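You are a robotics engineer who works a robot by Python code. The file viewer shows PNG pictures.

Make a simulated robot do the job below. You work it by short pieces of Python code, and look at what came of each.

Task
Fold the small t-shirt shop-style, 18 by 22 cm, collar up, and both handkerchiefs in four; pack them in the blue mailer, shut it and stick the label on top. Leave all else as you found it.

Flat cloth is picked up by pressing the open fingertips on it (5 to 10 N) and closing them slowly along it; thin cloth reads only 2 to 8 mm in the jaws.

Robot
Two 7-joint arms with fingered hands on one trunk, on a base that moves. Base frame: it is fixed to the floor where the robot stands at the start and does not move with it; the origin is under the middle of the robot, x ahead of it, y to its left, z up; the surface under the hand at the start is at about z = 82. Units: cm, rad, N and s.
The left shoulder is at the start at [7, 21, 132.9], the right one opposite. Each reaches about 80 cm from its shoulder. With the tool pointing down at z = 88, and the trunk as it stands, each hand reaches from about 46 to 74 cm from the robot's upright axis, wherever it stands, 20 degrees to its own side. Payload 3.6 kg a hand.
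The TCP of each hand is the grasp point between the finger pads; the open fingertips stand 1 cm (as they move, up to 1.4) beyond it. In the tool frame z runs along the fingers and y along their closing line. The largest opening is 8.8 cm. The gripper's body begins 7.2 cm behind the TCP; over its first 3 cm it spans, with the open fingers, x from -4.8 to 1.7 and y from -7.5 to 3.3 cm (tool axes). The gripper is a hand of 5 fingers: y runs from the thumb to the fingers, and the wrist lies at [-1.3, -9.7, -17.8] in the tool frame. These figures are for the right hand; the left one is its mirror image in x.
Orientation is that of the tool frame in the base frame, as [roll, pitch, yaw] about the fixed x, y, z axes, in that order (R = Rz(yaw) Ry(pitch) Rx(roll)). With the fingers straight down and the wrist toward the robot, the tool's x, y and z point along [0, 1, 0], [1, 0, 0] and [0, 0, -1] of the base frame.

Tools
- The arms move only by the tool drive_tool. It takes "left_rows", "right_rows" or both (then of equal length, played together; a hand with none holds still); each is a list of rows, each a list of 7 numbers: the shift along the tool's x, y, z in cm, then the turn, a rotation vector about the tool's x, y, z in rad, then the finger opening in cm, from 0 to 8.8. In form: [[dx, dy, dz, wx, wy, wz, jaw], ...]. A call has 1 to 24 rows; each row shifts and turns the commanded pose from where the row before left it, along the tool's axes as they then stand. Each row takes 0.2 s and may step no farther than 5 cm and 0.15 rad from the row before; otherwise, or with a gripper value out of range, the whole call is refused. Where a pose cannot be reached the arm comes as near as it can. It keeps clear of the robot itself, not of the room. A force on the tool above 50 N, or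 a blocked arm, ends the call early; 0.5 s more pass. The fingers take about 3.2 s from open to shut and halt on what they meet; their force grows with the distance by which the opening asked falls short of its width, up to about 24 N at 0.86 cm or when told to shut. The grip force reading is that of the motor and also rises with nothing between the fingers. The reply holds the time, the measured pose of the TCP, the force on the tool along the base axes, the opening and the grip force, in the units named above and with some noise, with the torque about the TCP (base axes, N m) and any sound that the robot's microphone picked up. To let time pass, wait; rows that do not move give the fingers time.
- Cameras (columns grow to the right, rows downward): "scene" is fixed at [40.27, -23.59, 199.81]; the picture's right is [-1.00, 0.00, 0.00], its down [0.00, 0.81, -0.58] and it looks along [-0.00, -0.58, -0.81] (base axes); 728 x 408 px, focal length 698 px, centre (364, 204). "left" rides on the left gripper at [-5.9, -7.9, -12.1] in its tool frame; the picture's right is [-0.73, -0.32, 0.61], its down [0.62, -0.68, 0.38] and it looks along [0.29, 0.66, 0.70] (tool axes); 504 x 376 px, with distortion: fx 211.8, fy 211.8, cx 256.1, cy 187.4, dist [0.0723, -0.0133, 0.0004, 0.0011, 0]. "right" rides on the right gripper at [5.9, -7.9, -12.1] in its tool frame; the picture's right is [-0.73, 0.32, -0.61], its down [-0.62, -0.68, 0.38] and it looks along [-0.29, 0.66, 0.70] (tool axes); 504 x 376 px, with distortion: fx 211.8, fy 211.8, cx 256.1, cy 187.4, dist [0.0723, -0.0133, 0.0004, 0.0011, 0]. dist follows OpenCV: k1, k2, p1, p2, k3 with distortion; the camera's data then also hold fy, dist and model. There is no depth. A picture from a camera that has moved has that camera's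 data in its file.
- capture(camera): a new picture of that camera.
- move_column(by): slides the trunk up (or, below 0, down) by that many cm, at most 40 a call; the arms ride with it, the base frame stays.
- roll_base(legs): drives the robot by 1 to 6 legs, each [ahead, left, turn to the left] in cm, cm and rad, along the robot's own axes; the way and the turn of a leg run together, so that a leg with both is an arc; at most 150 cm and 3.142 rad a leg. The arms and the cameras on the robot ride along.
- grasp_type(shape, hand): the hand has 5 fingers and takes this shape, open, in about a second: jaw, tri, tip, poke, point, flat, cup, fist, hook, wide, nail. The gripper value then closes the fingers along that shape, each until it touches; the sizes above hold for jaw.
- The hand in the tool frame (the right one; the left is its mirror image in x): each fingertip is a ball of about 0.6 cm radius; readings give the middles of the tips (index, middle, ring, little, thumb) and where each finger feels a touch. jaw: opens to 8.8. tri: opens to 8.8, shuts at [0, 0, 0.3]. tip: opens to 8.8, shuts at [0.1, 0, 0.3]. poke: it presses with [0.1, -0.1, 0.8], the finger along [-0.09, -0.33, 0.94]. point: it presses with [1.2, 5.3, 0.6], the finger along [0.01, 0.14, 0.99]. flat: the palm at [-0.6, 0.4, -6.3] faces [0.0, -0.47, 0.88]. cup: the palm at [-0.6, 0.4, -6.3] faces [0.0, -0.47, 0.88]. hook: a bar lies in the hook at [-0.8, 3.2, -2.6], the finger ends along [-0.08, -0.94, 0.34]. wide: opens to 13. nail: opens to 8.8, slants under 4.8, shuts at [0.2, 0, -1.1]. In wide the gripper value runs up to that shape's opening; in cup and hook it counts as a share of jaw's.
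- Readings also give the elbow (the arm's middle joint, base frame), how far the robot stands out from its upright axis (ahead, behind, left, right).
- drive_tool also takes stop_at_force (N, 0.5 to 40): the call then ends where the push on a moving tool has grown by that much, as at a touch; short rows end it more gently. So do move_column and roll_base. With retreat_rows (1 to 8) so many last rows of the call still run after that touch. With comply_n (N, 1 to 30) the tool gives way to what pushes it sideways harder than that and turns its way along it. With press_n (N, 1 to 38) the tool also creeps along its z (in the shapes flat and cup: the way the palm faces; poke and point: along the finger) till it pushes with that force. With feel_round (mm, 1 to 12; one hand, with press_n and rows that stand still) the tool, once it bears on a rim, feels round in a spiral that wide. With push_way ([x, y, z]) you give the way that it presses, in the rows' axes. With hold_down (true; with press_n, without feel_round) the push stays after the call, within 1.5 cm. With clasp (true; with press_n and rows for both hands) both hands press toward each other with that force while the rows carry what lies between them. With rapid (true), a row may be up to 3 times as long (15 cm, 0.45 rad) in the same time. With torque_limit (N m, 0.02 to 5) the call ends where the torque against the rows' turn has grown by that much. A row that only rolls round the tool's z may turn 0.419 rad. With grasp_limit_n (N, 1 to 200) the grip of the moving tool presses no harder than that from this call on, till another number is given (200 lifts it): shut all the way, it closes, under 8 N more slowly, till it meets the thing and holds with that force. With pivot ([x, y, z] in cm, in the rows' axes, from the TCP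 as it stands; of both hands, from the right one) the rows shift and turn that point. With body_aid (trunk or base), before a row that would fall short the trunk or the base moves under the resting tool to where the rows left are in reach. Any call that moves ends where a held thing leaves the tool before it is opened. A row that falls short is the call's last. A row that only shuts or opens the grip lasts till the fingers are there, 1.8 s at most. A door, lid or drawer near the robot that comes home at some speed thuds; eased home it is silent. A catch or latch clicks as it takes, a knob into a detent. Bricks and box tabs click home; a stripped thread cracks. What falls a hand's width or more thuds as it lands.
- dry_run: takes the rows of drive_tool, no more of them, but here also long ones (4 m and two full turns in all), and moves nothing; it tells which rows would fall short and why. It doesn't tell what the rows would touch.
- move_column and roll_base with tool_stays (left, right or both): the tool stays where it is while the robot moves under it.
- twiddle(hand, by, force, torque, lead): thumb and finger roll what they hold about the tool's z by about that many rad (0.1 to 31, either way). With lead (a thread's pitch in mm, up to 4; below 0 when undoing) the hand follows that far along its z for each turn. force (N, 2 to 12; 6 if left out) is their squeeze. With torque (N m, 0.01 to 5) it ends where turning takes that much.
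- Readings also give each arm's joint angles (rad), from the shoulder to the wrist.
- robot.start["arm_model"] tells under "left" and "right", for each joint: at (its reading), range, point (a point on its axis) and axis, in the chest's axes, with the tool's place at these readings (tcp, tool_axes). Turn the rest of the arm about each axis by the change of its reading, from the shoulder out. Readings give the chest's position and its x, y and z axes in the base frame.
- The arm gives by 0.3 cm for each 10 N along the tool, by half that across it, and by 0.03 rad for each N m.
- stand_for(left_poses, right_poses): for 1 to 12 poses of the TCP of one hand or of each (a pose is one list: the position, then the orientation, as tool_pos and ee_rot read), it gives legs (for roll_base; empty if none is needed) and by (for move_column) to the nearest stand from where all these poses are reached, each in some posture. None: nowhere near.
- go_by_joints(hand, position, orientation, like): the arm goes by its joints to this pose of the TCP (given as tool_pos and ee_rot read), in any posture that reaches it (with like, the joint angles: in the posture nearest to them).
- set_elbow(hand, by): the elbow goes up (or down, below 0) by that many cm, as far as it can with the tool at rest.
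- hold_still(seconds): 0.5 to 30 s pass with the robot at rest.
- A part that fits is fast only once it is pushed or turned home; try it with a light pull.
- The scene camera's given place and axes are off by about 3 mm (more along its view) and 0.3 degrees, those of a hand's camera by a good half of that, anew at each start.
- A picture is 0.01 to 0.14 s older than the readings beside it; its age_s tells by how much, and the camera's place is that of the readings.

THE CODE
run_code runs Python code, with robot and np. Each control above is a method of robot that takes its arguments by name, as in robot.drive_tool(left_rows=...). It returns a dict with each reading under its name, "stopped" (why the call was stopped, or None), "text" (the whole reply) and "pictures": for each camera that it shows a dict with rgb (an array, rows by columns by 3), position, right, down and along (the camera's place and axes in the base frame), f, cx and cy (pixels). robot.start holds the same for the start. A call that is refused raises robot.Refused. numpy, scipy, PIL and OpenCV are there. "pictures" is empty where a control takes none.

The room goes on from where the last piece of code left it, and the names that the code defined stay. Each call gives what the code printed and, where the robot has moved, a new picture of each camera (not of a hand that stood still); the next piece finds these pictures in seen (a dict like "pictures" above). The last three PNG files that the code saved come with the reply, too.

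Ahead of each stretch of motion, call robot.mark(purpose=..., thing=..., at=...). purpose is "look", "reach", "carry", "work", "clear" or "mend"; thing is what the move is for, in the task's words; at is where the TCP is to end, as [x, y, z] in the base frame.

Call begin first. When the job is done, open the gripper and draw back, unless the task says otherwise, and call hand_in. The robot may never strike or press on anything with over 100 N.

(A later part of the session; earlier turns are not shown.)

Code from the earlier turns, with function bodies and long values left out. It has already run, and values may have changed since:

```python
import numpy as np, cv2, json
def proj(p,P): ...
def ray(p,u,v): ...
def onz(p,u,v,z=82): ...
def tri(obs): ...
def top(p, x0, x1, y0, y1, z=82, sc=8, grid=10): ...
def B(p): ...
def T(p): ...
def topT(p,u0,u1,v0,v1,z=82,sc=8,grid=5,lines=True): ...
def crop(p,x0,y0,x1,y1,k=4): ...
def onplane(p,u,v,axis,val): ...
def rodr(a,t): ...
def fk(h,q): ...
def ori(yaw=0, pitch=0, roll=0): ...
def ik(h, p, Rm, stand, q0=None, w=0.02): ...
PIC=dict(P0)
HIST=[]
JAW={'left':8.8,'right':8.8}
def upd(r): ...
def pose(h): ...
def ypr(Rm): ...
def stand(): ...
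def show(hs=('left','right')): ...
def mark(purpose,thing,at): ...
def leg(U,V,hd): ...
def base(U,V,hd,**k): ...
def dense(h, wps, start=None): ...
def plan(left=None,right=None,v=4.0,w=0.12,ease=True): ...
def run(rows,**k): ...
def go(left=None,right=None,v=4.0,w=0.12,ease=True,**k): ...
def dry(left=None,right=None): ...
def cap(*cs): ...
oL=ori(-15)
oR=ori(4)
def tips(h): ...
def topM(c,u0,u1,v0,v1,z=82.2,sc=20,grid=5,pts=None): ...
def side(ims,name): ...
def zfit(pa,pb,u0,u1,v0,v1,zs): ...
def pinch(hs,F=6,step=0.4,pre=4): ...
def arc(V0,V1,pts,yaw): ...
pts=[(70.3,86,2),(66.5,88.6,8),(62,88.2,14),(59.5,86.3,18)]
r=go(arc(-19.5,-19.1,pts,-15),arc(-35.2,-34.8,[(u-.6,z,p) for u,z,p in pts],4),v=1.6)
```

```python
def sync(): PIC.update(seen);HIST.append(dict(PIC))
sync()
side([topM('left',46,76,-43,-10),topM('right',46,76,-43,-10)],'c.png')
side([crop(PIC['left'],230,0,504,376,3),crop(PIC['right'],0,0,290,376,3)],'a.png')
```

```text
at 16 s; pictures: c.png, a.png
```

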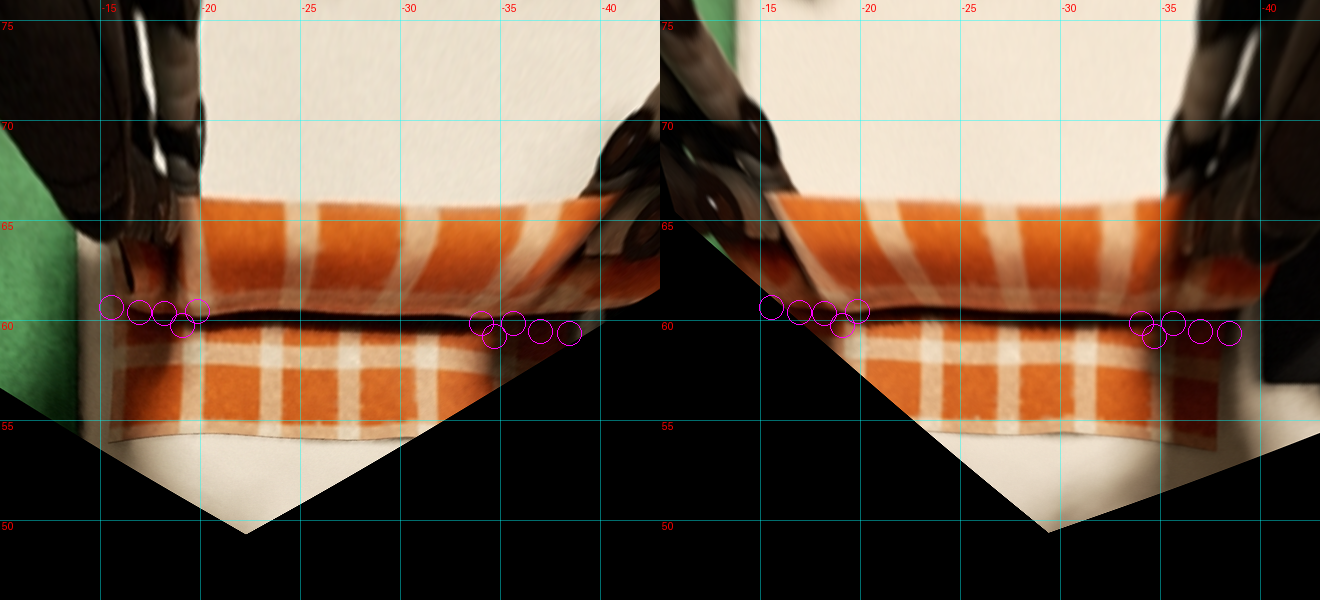

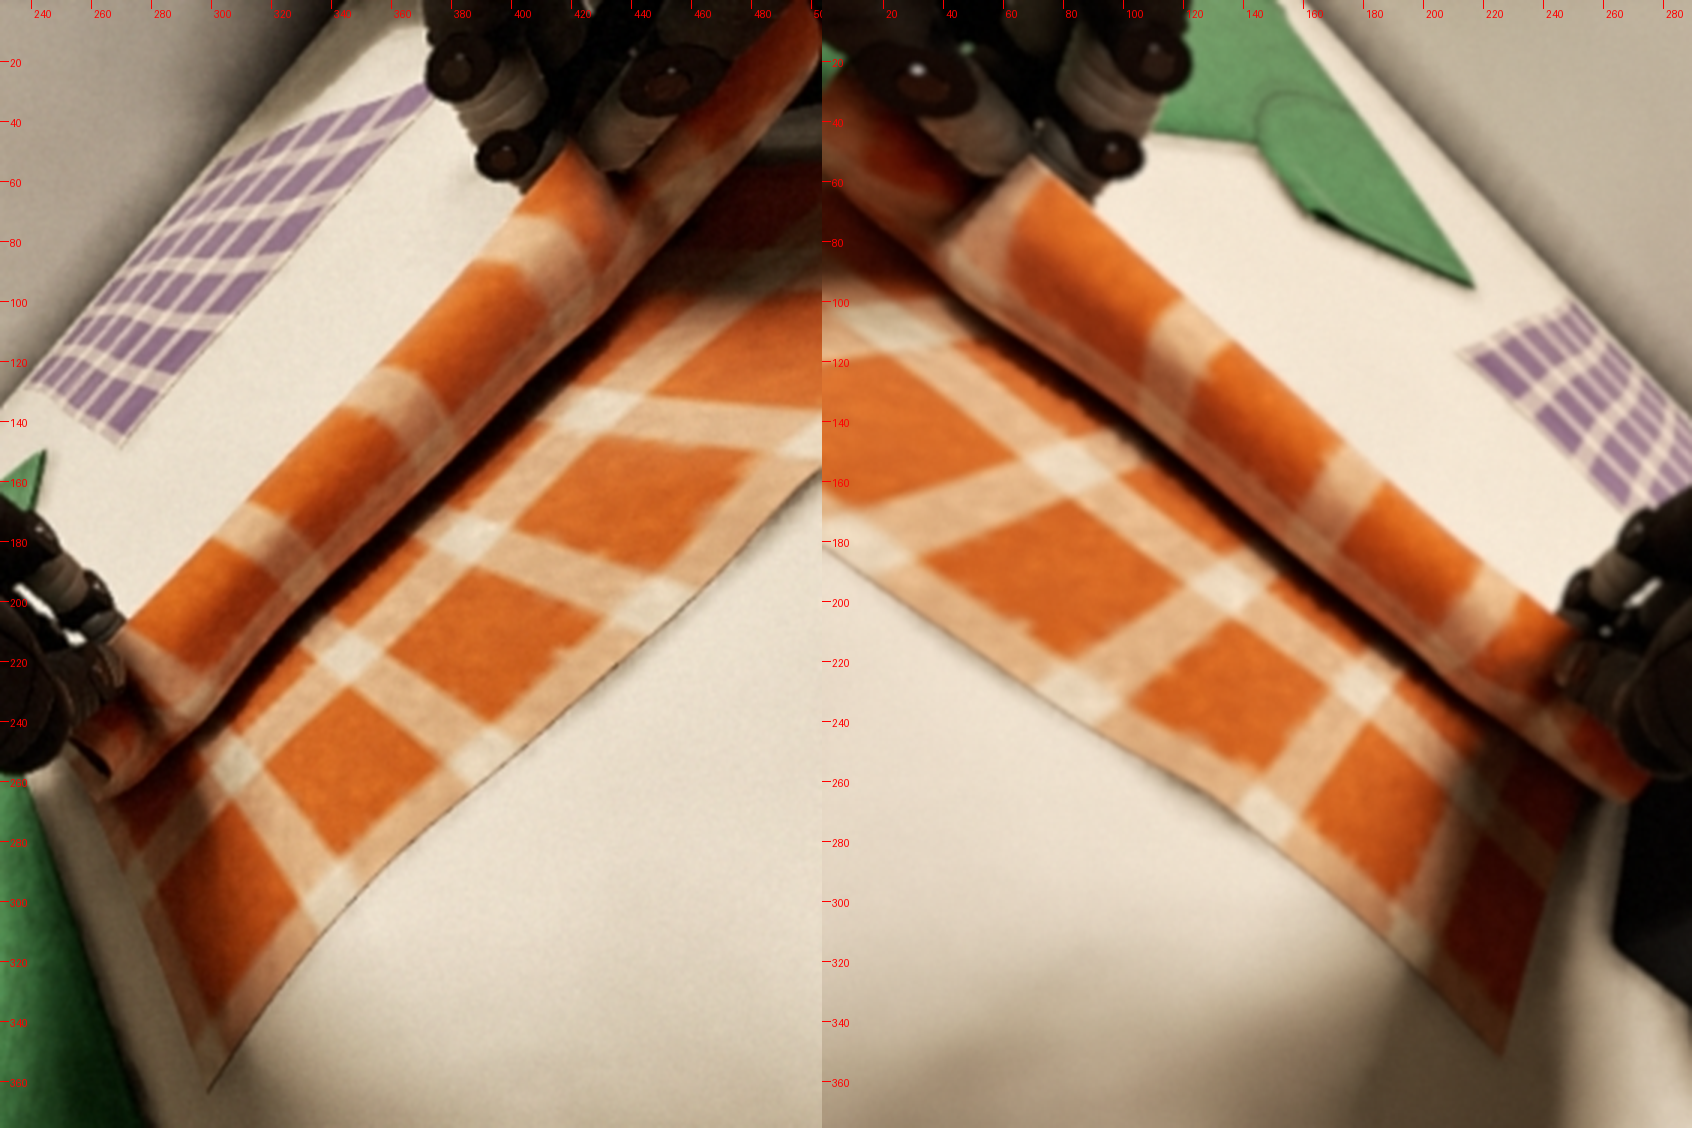

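```python
go([([57.2,-18.9,84.2],ori(-15,24),0)],[([56.7,-34.5,84.2],ori(4,24),0)],v=1.0)
cap('left','right');PA=dict(PIC)
mark('clear','orange handkerchief',[55,-18,91])
go([([57.2,-18.9,84.4],ori(-15,24),1.0),([57.0,-18.9,84.8],ori(-15,24),2.0),([56.5,-18.9,85.8],ori(-15,24),3),([56,-18.5,91],ori(-15,15),3)],
   [([56.7,-34.5,84.4],ori(4,24),1.0),([56.5,-34.5,84.8],ori(4,24),2.0),([56,-34.5,85.8],ori(4,24),3),([55.5,-34.3,91],ori(4,15),3)],v=[.1,.25,.6,2.5],ease=False);show()
side([crop(PA['left'],230,0,504,376,3),crop(PA['right'],0,0,290,376,3)],'a.png')
cap('left','right')
side([topM('left',46,76,-43,-10),topM('right',46,76,-43,-10)],'c.png')
```

```text
left joints allow a turn about the tool's z of: [1.92, -0.524]|right joints allow a turn about the tool's z of: [1.222, -1.92]
left joints allow a turn about the tool's z of: [5.061, -0.873]|right joints allow a turn about the tool's z of: [0.873, -5.061]
t 19.8 stand [ 13.   -25.06   0.23 132.87] stopped None
left [ 56.04 -18.52  91.01] ypr [-15.1  14.9   0.1] F [-0.5 -0.5 -1.6] w 2.99 gf 0.0 elb [ 21.   6. 104.] q [-0.04  0.39 -0.67  2.02 -0.2  -0.95  0.62]
right [ 55.51 -34.36  91.01] ypr [ 3.9 15.1 -0. ] F [ 0.1  0.5 -0.4] w 2.86 gf 0.1 elb [ 25. -61. 106.] q [ 0.1   0.56 -0.91  2.06 -0.36 -1.15  1.09]
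at 20 s; pictures: scene, right, left, a.png, c.png
```

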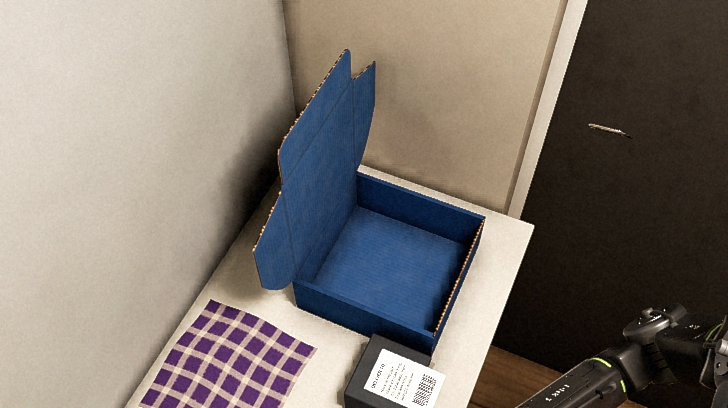

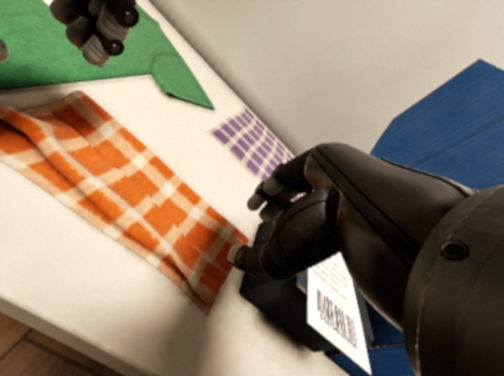

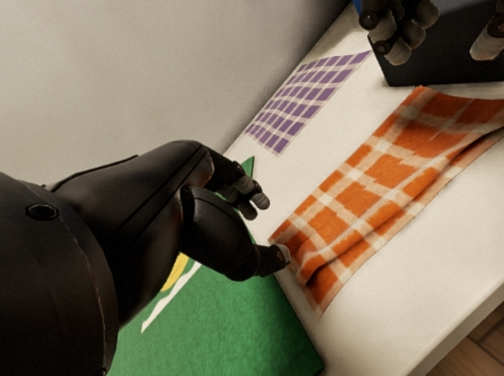

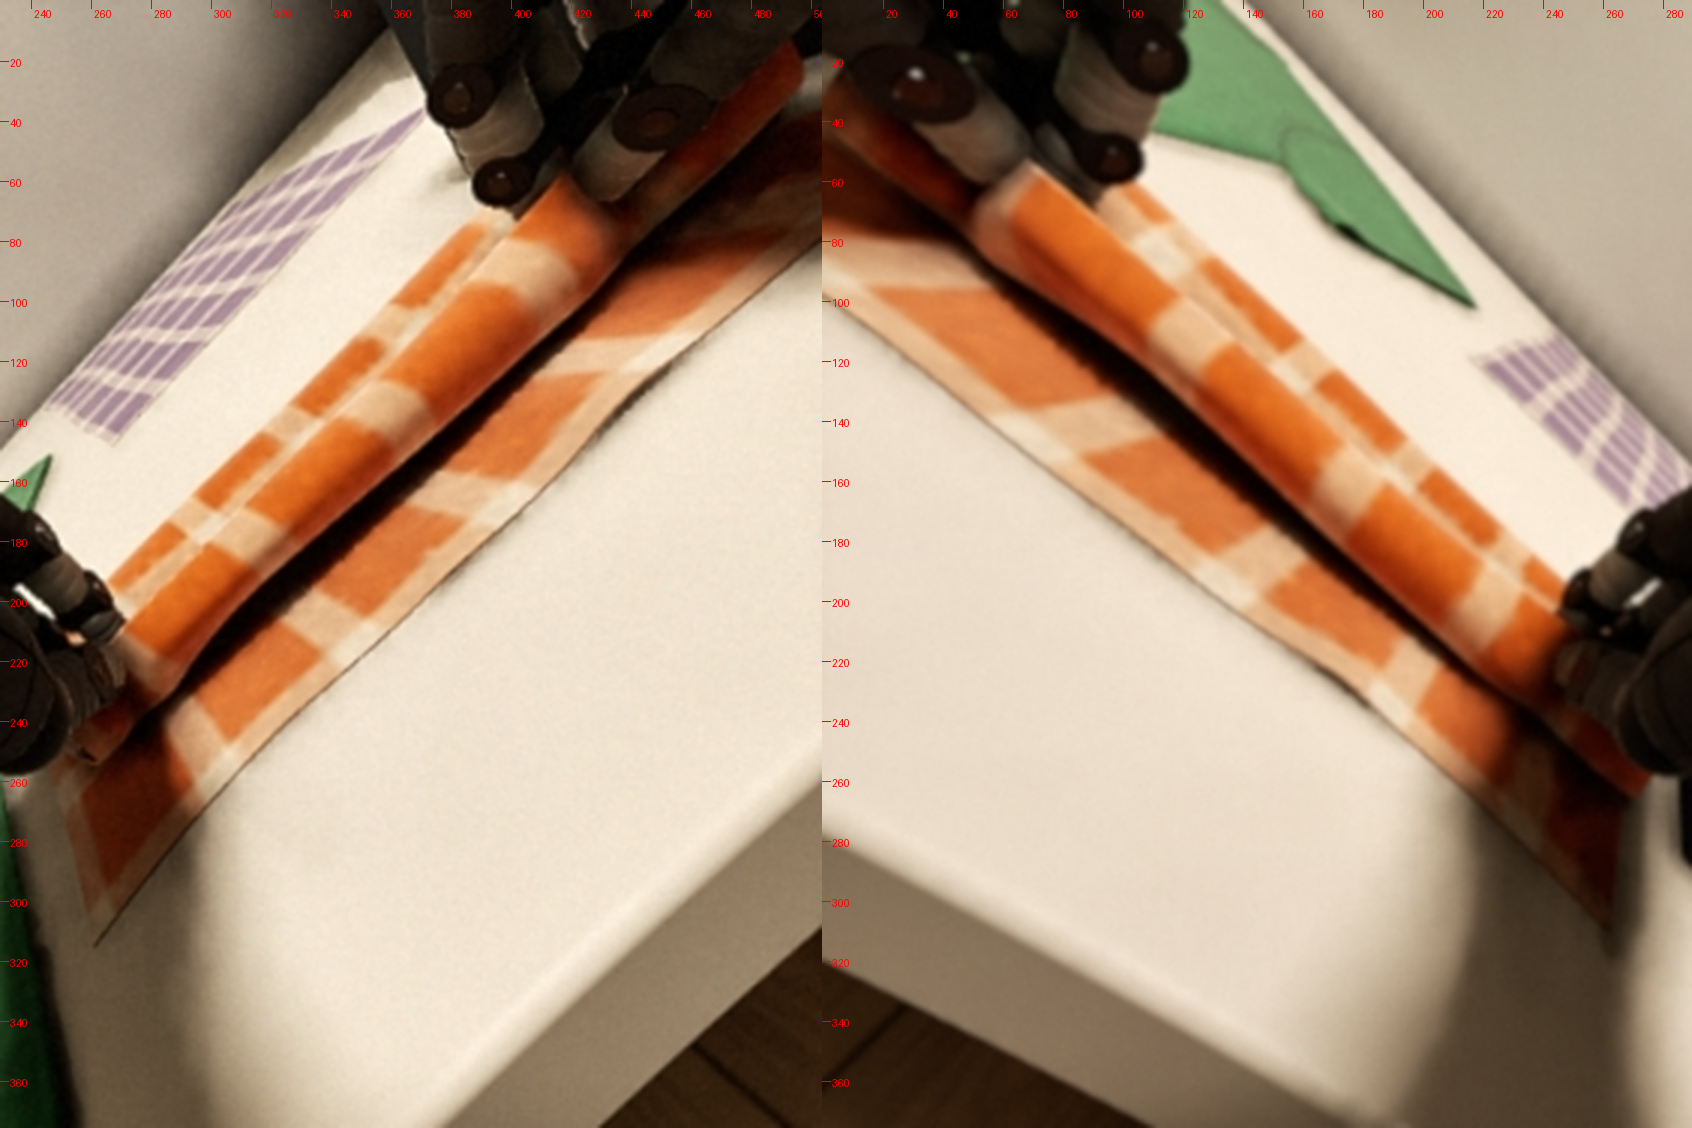

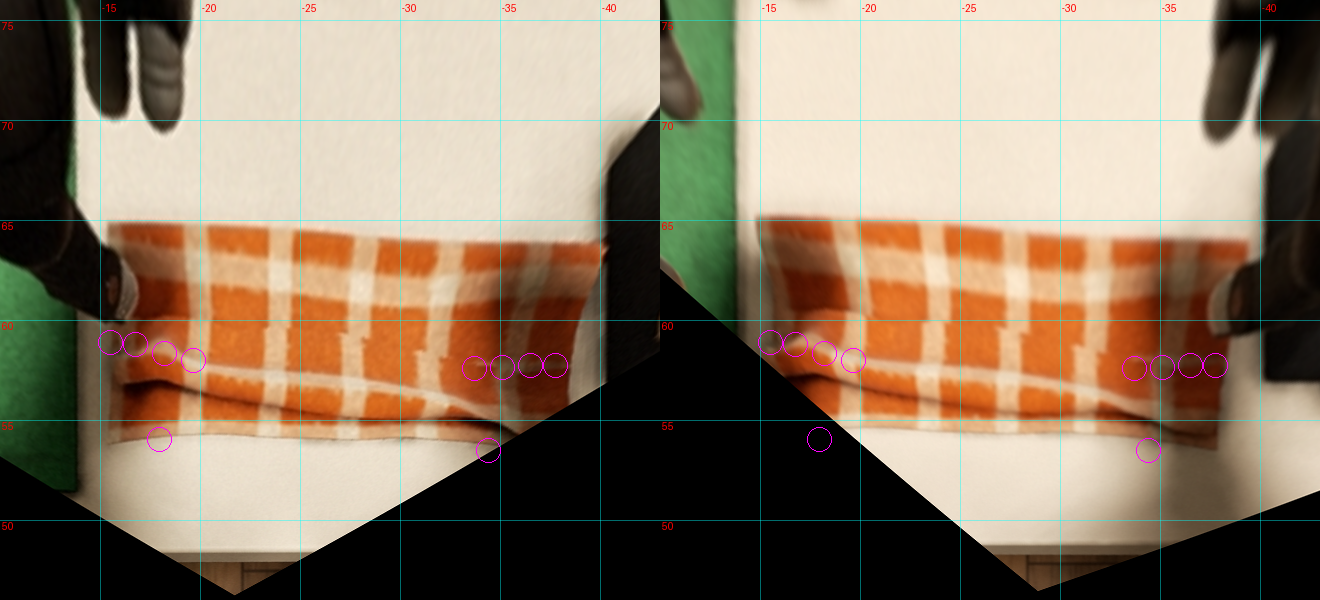

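```python
cap('left','right')
crop(PIC['left'],260,70,504,330,5).save('a.png')
crop(PIC['right'],0,80,260,330,5).save('b.png')
```

```text
at 20 s; pictures: a.png, b.png
```

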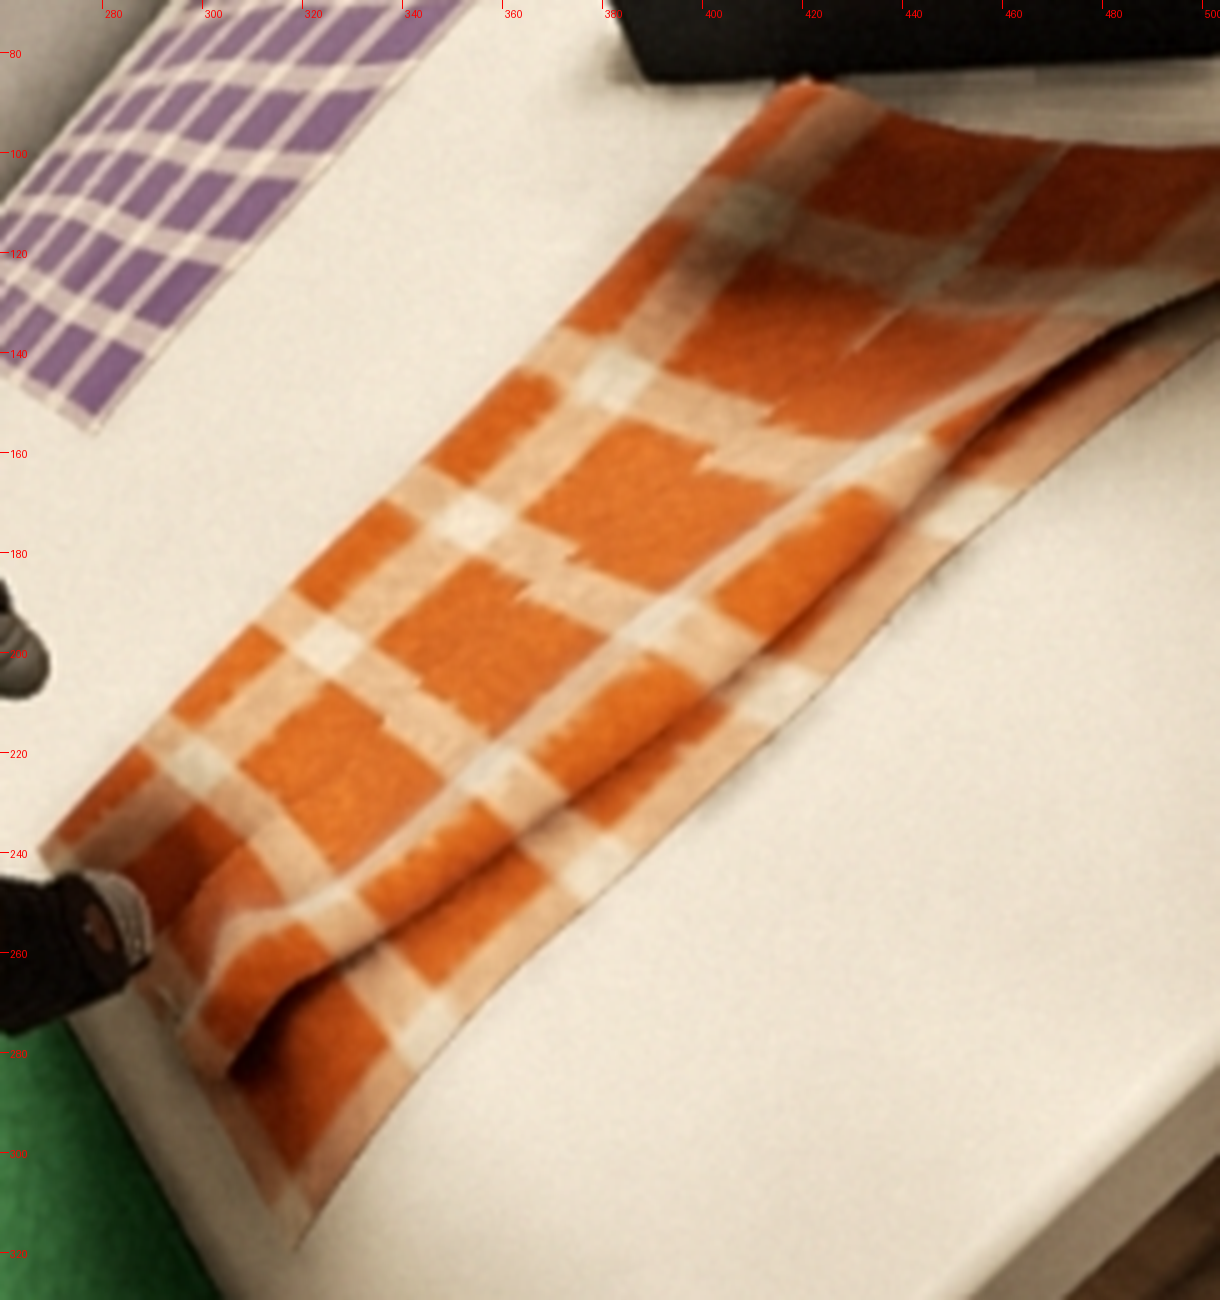

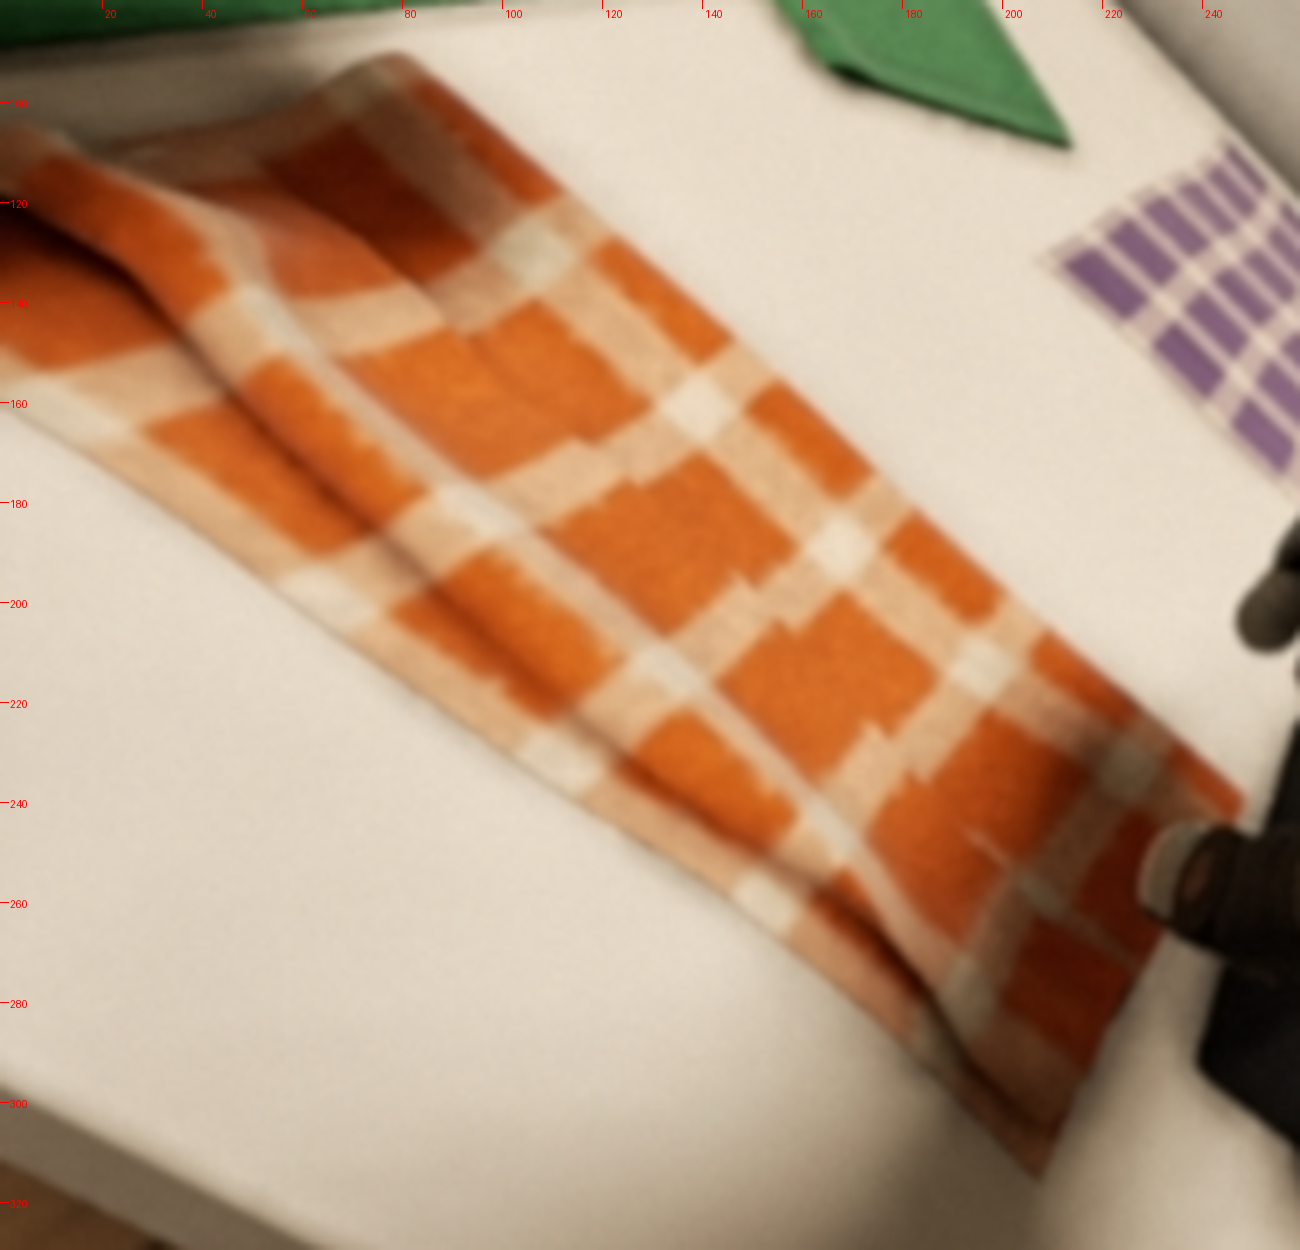

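```python
mark('mend','orange handkerchief',[52,-19.5,83.4])
oL=ori(-15);oR=ori(4)
go([([60,-19.5,87],oL,1.0),([60.3,-19.8,83.4],oL,0.6)],[([58.5,-34,87],oR,1.0),([58.6,-34,83.4],oR,0.6)],v=[2,1.2]);show()
go([([56.3,-19.8,83.4],oL,0.6)],[([54.6,-34,83.4],oR,0.6)],v=0.7);show()
cap('left','right')
side([topM('left',46,70,-43,-10),topM('right',46,70,-43,-10)],'c.png')
```

```text
left joints allow a turn about the tool's z of: [2.269, -0.873]|right joints allow a turn about the tool's z of: [0.873, -3.491]
t 21.7 stand [ 13.   -25.06   0.23 132.89] stopped None
left [ 60.31 -19.85  83.38] ypr [-15.1   0.1  -0.1] F [-1.  -0.9 -0.9] w 0.68 gf 0.1 elb [ 28.   2. 104.] q [ 0.2   0.26 -0.72  1.6   0.02 -0.99  0.52]
right [ 58.51 -33.98  83.38] ypr [ 4.1 -0.2  0.1] F [0.4 0.4 0.2] w 0.64 gf 0.1 elb [ 29. -57. 106.] q [ 0.25  0.45 -0.9   1.71 -0.04 -1.09  0.94]
left joints allow a turn about the tool's z of: [3.491, -0.873]|right joints allow a turn about the tool's z of: [0.873, -4.189]
t 23.5 stand [ 13.   -25.06   0.23 132.91] stopped None
left [ 56.29 -19.85  83.44] ypr [-15.1   0.2  -0.1] F [-0.3 -0.6 -0.3] w 0.68 gf 0.1 elb [ 25.   3. 103.] q [ 0.09  0.29 -0.73  1.73 -0.05 -1.02  0.56]
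right [ 54.64 -33.99  83.37] ypr [ 4.1 -0.1  0.1] F [ 0.3  0.4 -0.2] w 0.62 gf 0.1 elb [ 27. -59. 105.] q [ 0.16  0.49 -0.93  1.82 -0.11 -1.12  1.  ]
at 23 s; pictures: scene, right, left, c.png
```

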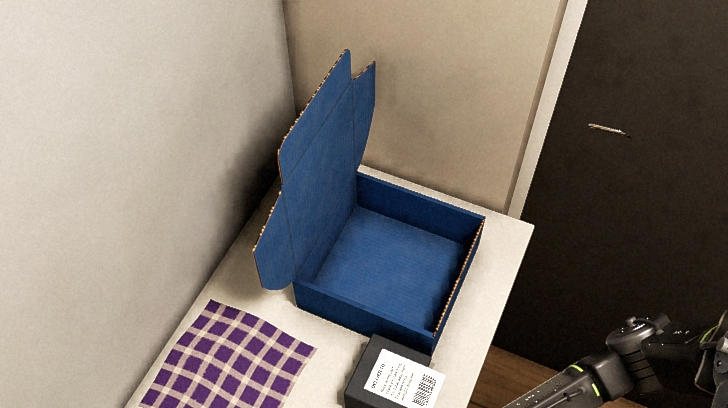

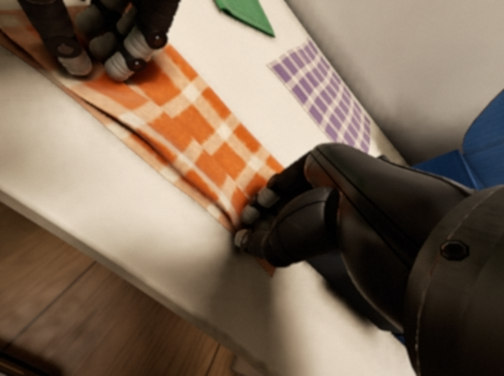

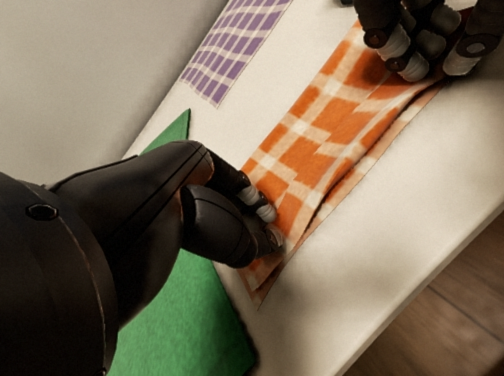

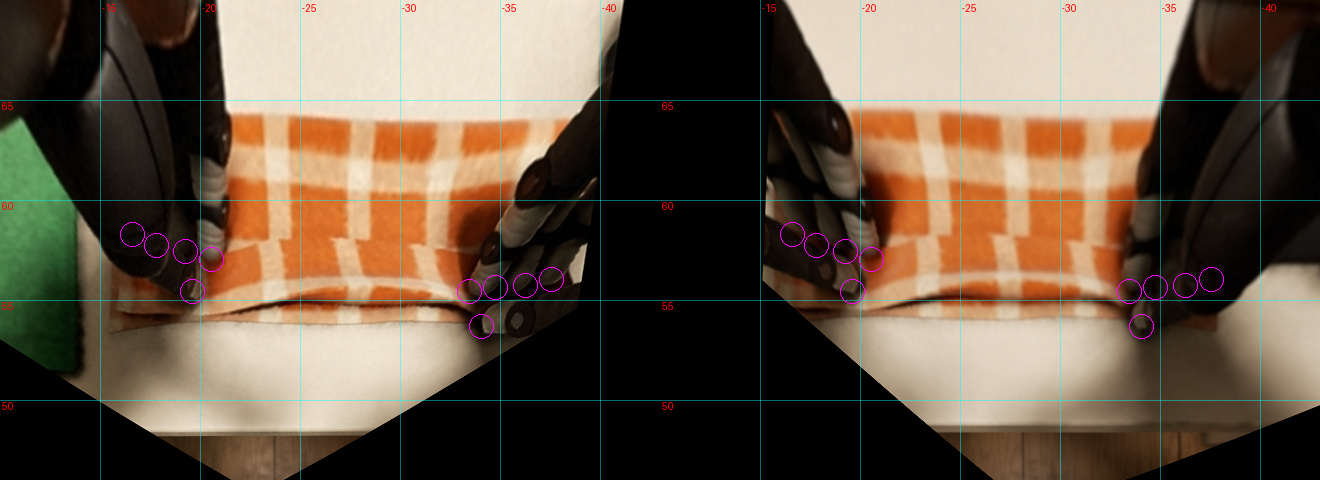

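```python
oL=ori(-15,-9);oR=ori(4,-9)
go([([56.4,-19.8,83.7],oL,0.6),([56.4,-19.8,83.7],oL,0.6),([56.4,-19.8,83.28],oL,0.6)],[([55,-34,84.5],oR,0.6),([56.3,-34,84.3],oR,0.6),([56.3,-34,83.25],oR,0.6)],v=0.8);show()
go([([53.4,-19.8,83.28],oL,0.6)],[([53.3,-34,83.25],oR,0.6)],v=0.7);show()
cap('left','right')
side([topM('left',46,70,-43,-10),topM('right',46,70,-43,-10)],'c.png')
```

```text
left joints allow a turn about the tool's z of: [2.094, -0.524]|right joints allow a turn about the tool's z of: [0.524, -2.443]
t 25.2 stand [ 13.   -25.06   0.23 132.92] stopped None
left [ 56.35 -19.74  83.29] ypr [-14.9  -9.    0. ] F [-0.3 -0.4 -0.3] w 0.68 gf 0.1 elb [ 27.   2. 104.] q [ 0.17  0.26 -0.73  1.67  0.08 -1.19  0.5 ]
right [ 56.28 -34.02  83.3 ] ypr [ 3.7 -8.7  0. ] F [ 0.5 -0.1  0.6] w 0.66 gf 0.0 elb [ 30. -57. 106.] q [ 0.27  0.44 -0.9   1.72  0.1  -1.22  0.89]
left joints allow a turn about the tool's z of: [2.443, -0.524]|right joints allow a turn about the tool's z of: [0.524, -3.142]
t 26.9 stand [ 13.   -25.06   0.23 132.92] stopped None
left [ 53.46 -19.79  83.29] ypr [-15.   -9.    0.1] F [-0.4 -0.1 -0.3] w 0.73 gf 0.0 elb [ 25.   3. 103.] q [ 0.1   0.28 -0.74  1.76  0.04 -1.21  0.53]
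right [ 53.34 -34.02  83.29] ypr [ 4.2 -9.1 -0.2] F [1.6 0.1 1.4] w 0.33 gf 0.0 elb [ 28. -58. 106.] q [ 0.2   0.47 -0.91  1.81  0.07 -1.24  0.91]
at 27 s; pictures: scene, right, left, c.png
```

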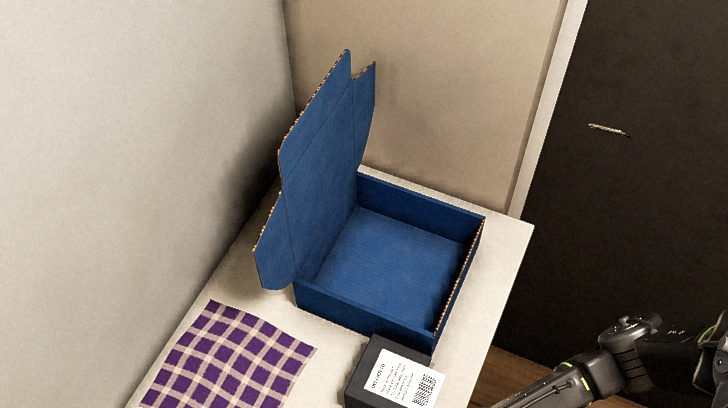

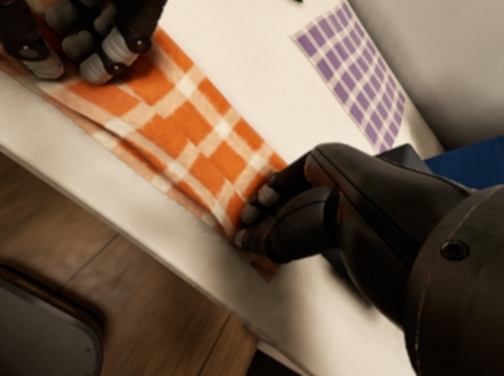

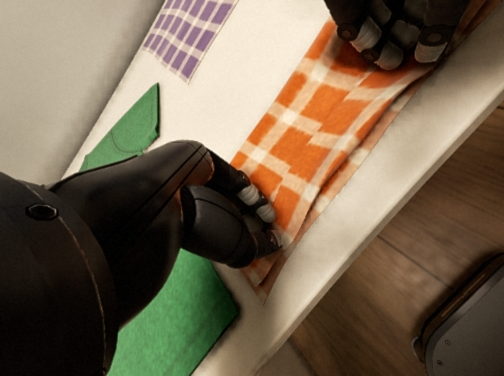

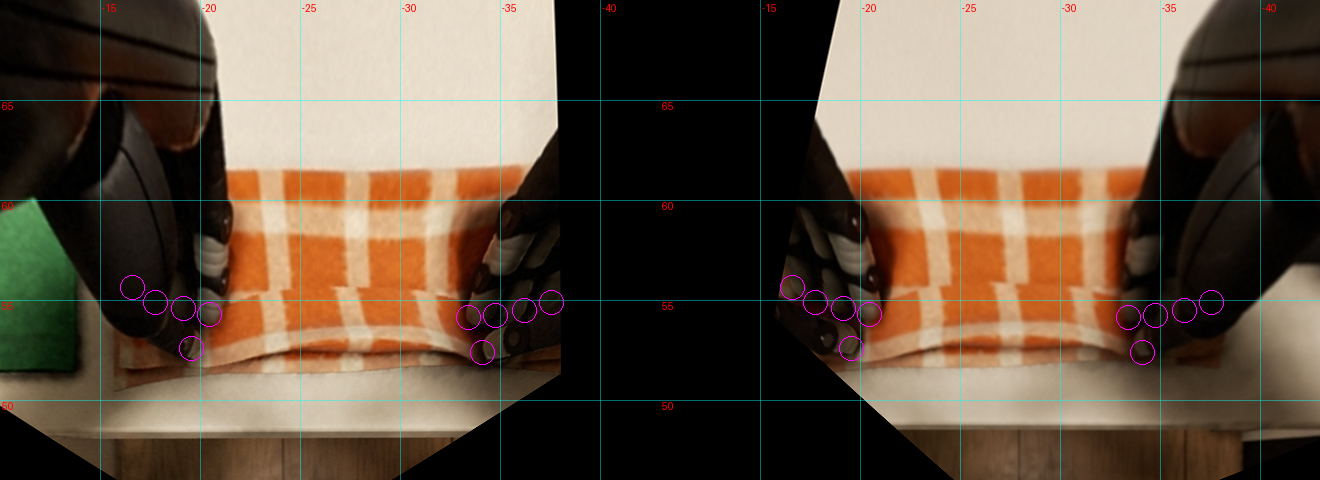

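```python
oL=ori(-12,0);oR=ori(4,0)
go([([53.6,-19.8,84.5],ori(-14,-6),0.9),([55.8,-19.8,84.4],oL,0.9),([55.9,-19.8,83.35],oL,0.9)],[([53.5,-34,84.5],ori(4,-6),0.9),([55.5,-34.2,84.4],oR,0.9),([55.6,-34.2,83.35],oR,0.9)],v=0.9);show()
rows=[[0,0,0,0,0,0,.9]]*3+[[0,0,0,0,0,0,float(j)] for j in np.arange(1.3,7.0,.4)]
run({'left_rows':rows,'right_rows':rows},press_n=3);show()
cap('left','right')
side([topM('left',46,70,-43,-10),topM('right',46,70,-43,-10)],'c.png')
```

```text
left joints allow a turn about the tool's z of: [3.665, -0.873]|right joints allow a turn about the tool's z of: [0.873, -4.014]
t 28.5 stand [ 13.   -25.06   0.23 132.88] stopped None
left [ 55.88 -19.84  83.28] ypr [-12.2  -0.5   0.1] F [-0.6 -0.5 -1. ] w 0.92 gf 0.1 elb [ 25.   3. 103.] q [ 0.08  0.28 -0.74  1.73 -0.09 -1.06  0.62]
right [ 55.53 -34.2   83.27] ypr [ 3.9 -0.1  0.2] F [0.1 0.5 0.5] w 0.68 gf 0.0 elb [ 27. -58. 106.] q [ 0.18  0.49 -0.92  1.79 -0.09 -1.11  1.  ]
left joints allow a turn about the tool's z of: [3.665, -0.873]|right joints allow a turn about the tool's z of: [0.873, -4.014]
t 33.2 stand [ 13.   -25.06   0.23 132.9 ] stopped None
left [ 55.89 -19.81  83.04] ypr [-12.2  -0.1   0.2] F [-0.1 -1.3  3.7] w 7.11 gf 7.0 elb [ 25.   3. 103.] q [ 0.08  0.28 -0.74  1.72 -0.1  -1.04  0.62]
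right [ 55.56 -34.19  83.06] ypr [3.9 0.2 0.2] F [-0.2  0.1  3. ] w 7.02 gf 0.0 elb [ 27. -58. 105.] q [ 0.18  0.48 -0.92  1.78 -0.1  -1.1   1.  ]
at 34 s; pictures: scene, right, left, c.png
```

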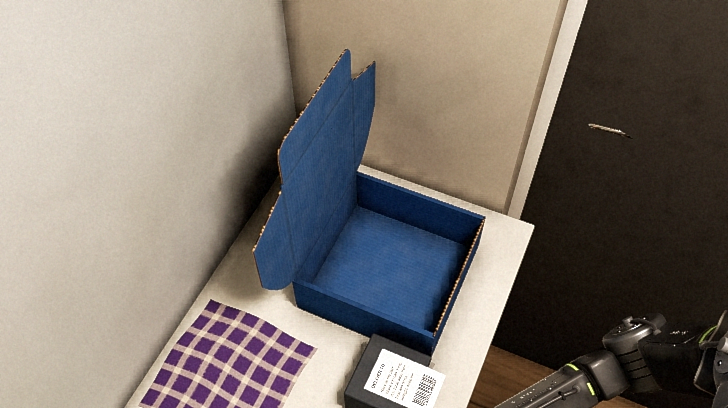

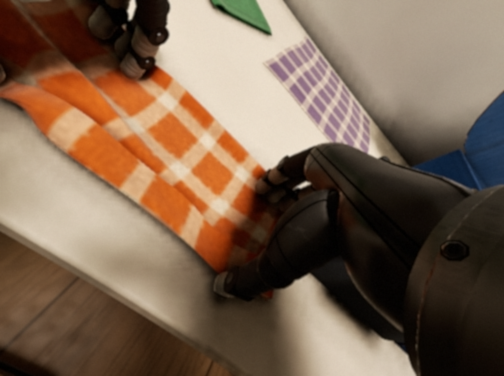

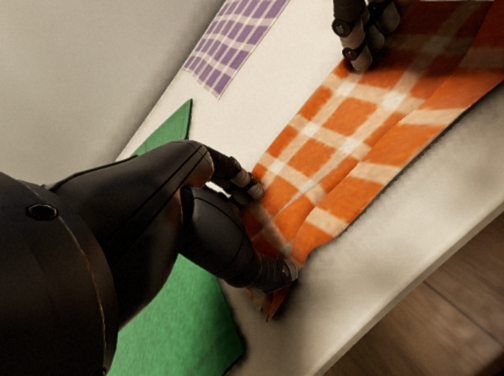

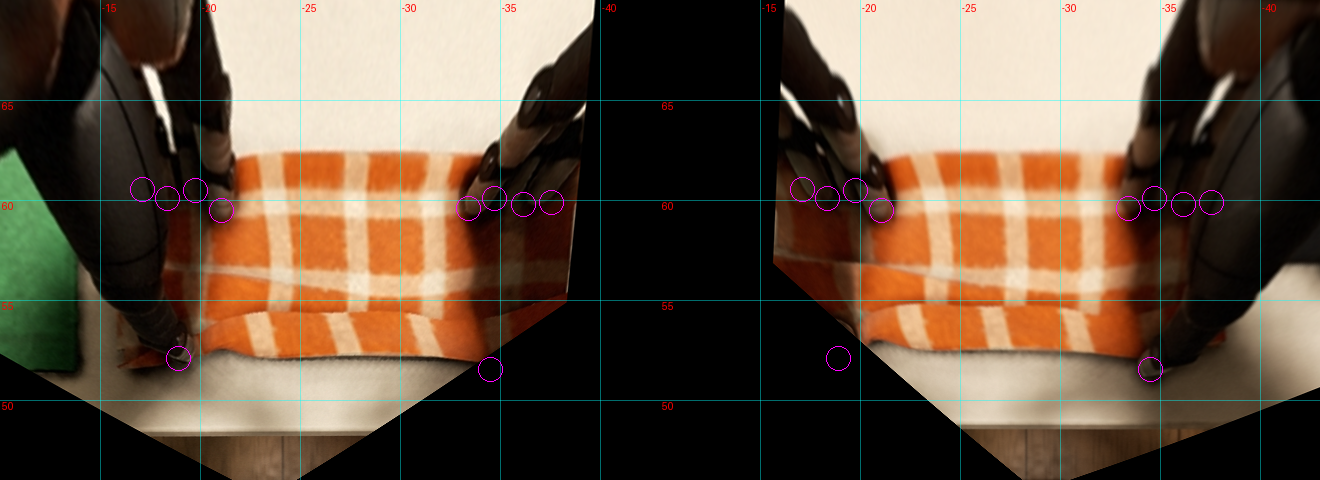

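```python
PA=dict(PIC)
go([([54.9,-19.8,83.6],oL,7),([54,-19.8,88],oL,5)],[([54.6,-34.2,83.6],oR,7),([53.7,-34.2,88],oR,5)],v=[.6,2]);show()
cap('left','right')
side([topM('left',46,70,-43,-10),topM('right',46,70,-43,-10)],'c.png')
crop(PIC['left'],230,0,504,330,4).save('a.png')
crop(PIC['right'],0,0,290,330,4).save('b.png')
```

```text
left joints allow a turn about the tool's z of: [4.014, -0.698]|right joints allow a turn about the tool's z of: [0.524, -4.363]
t 35.6 stand [ 13.   -25.06   0.23 132.88] stopped None
left [ 54.   -19.75  87.8 ] ypr [-11.7  -0.2  -0.1] F [-0.2 -0.1 -1.5] w 5.15 gf 0.0 elb [ 23.   3. 103.] q [ 0.04  0.31 -0.72  1.94 -0.09 -1.21  0.61]
right [ 53.72 -34.23  87.94] ypr [ 3.9 -0.3 -0. ] F [-0.1 -0.2 -0.4] w 4.99 gf 0.0 elb [ 27. -60. 106.] q [ 0.16  0.53 -0.9   2.   -0.07 -1.27  0.97]
at 36 s; pictures: scene, right, left, c.png, a.png, b.png
```

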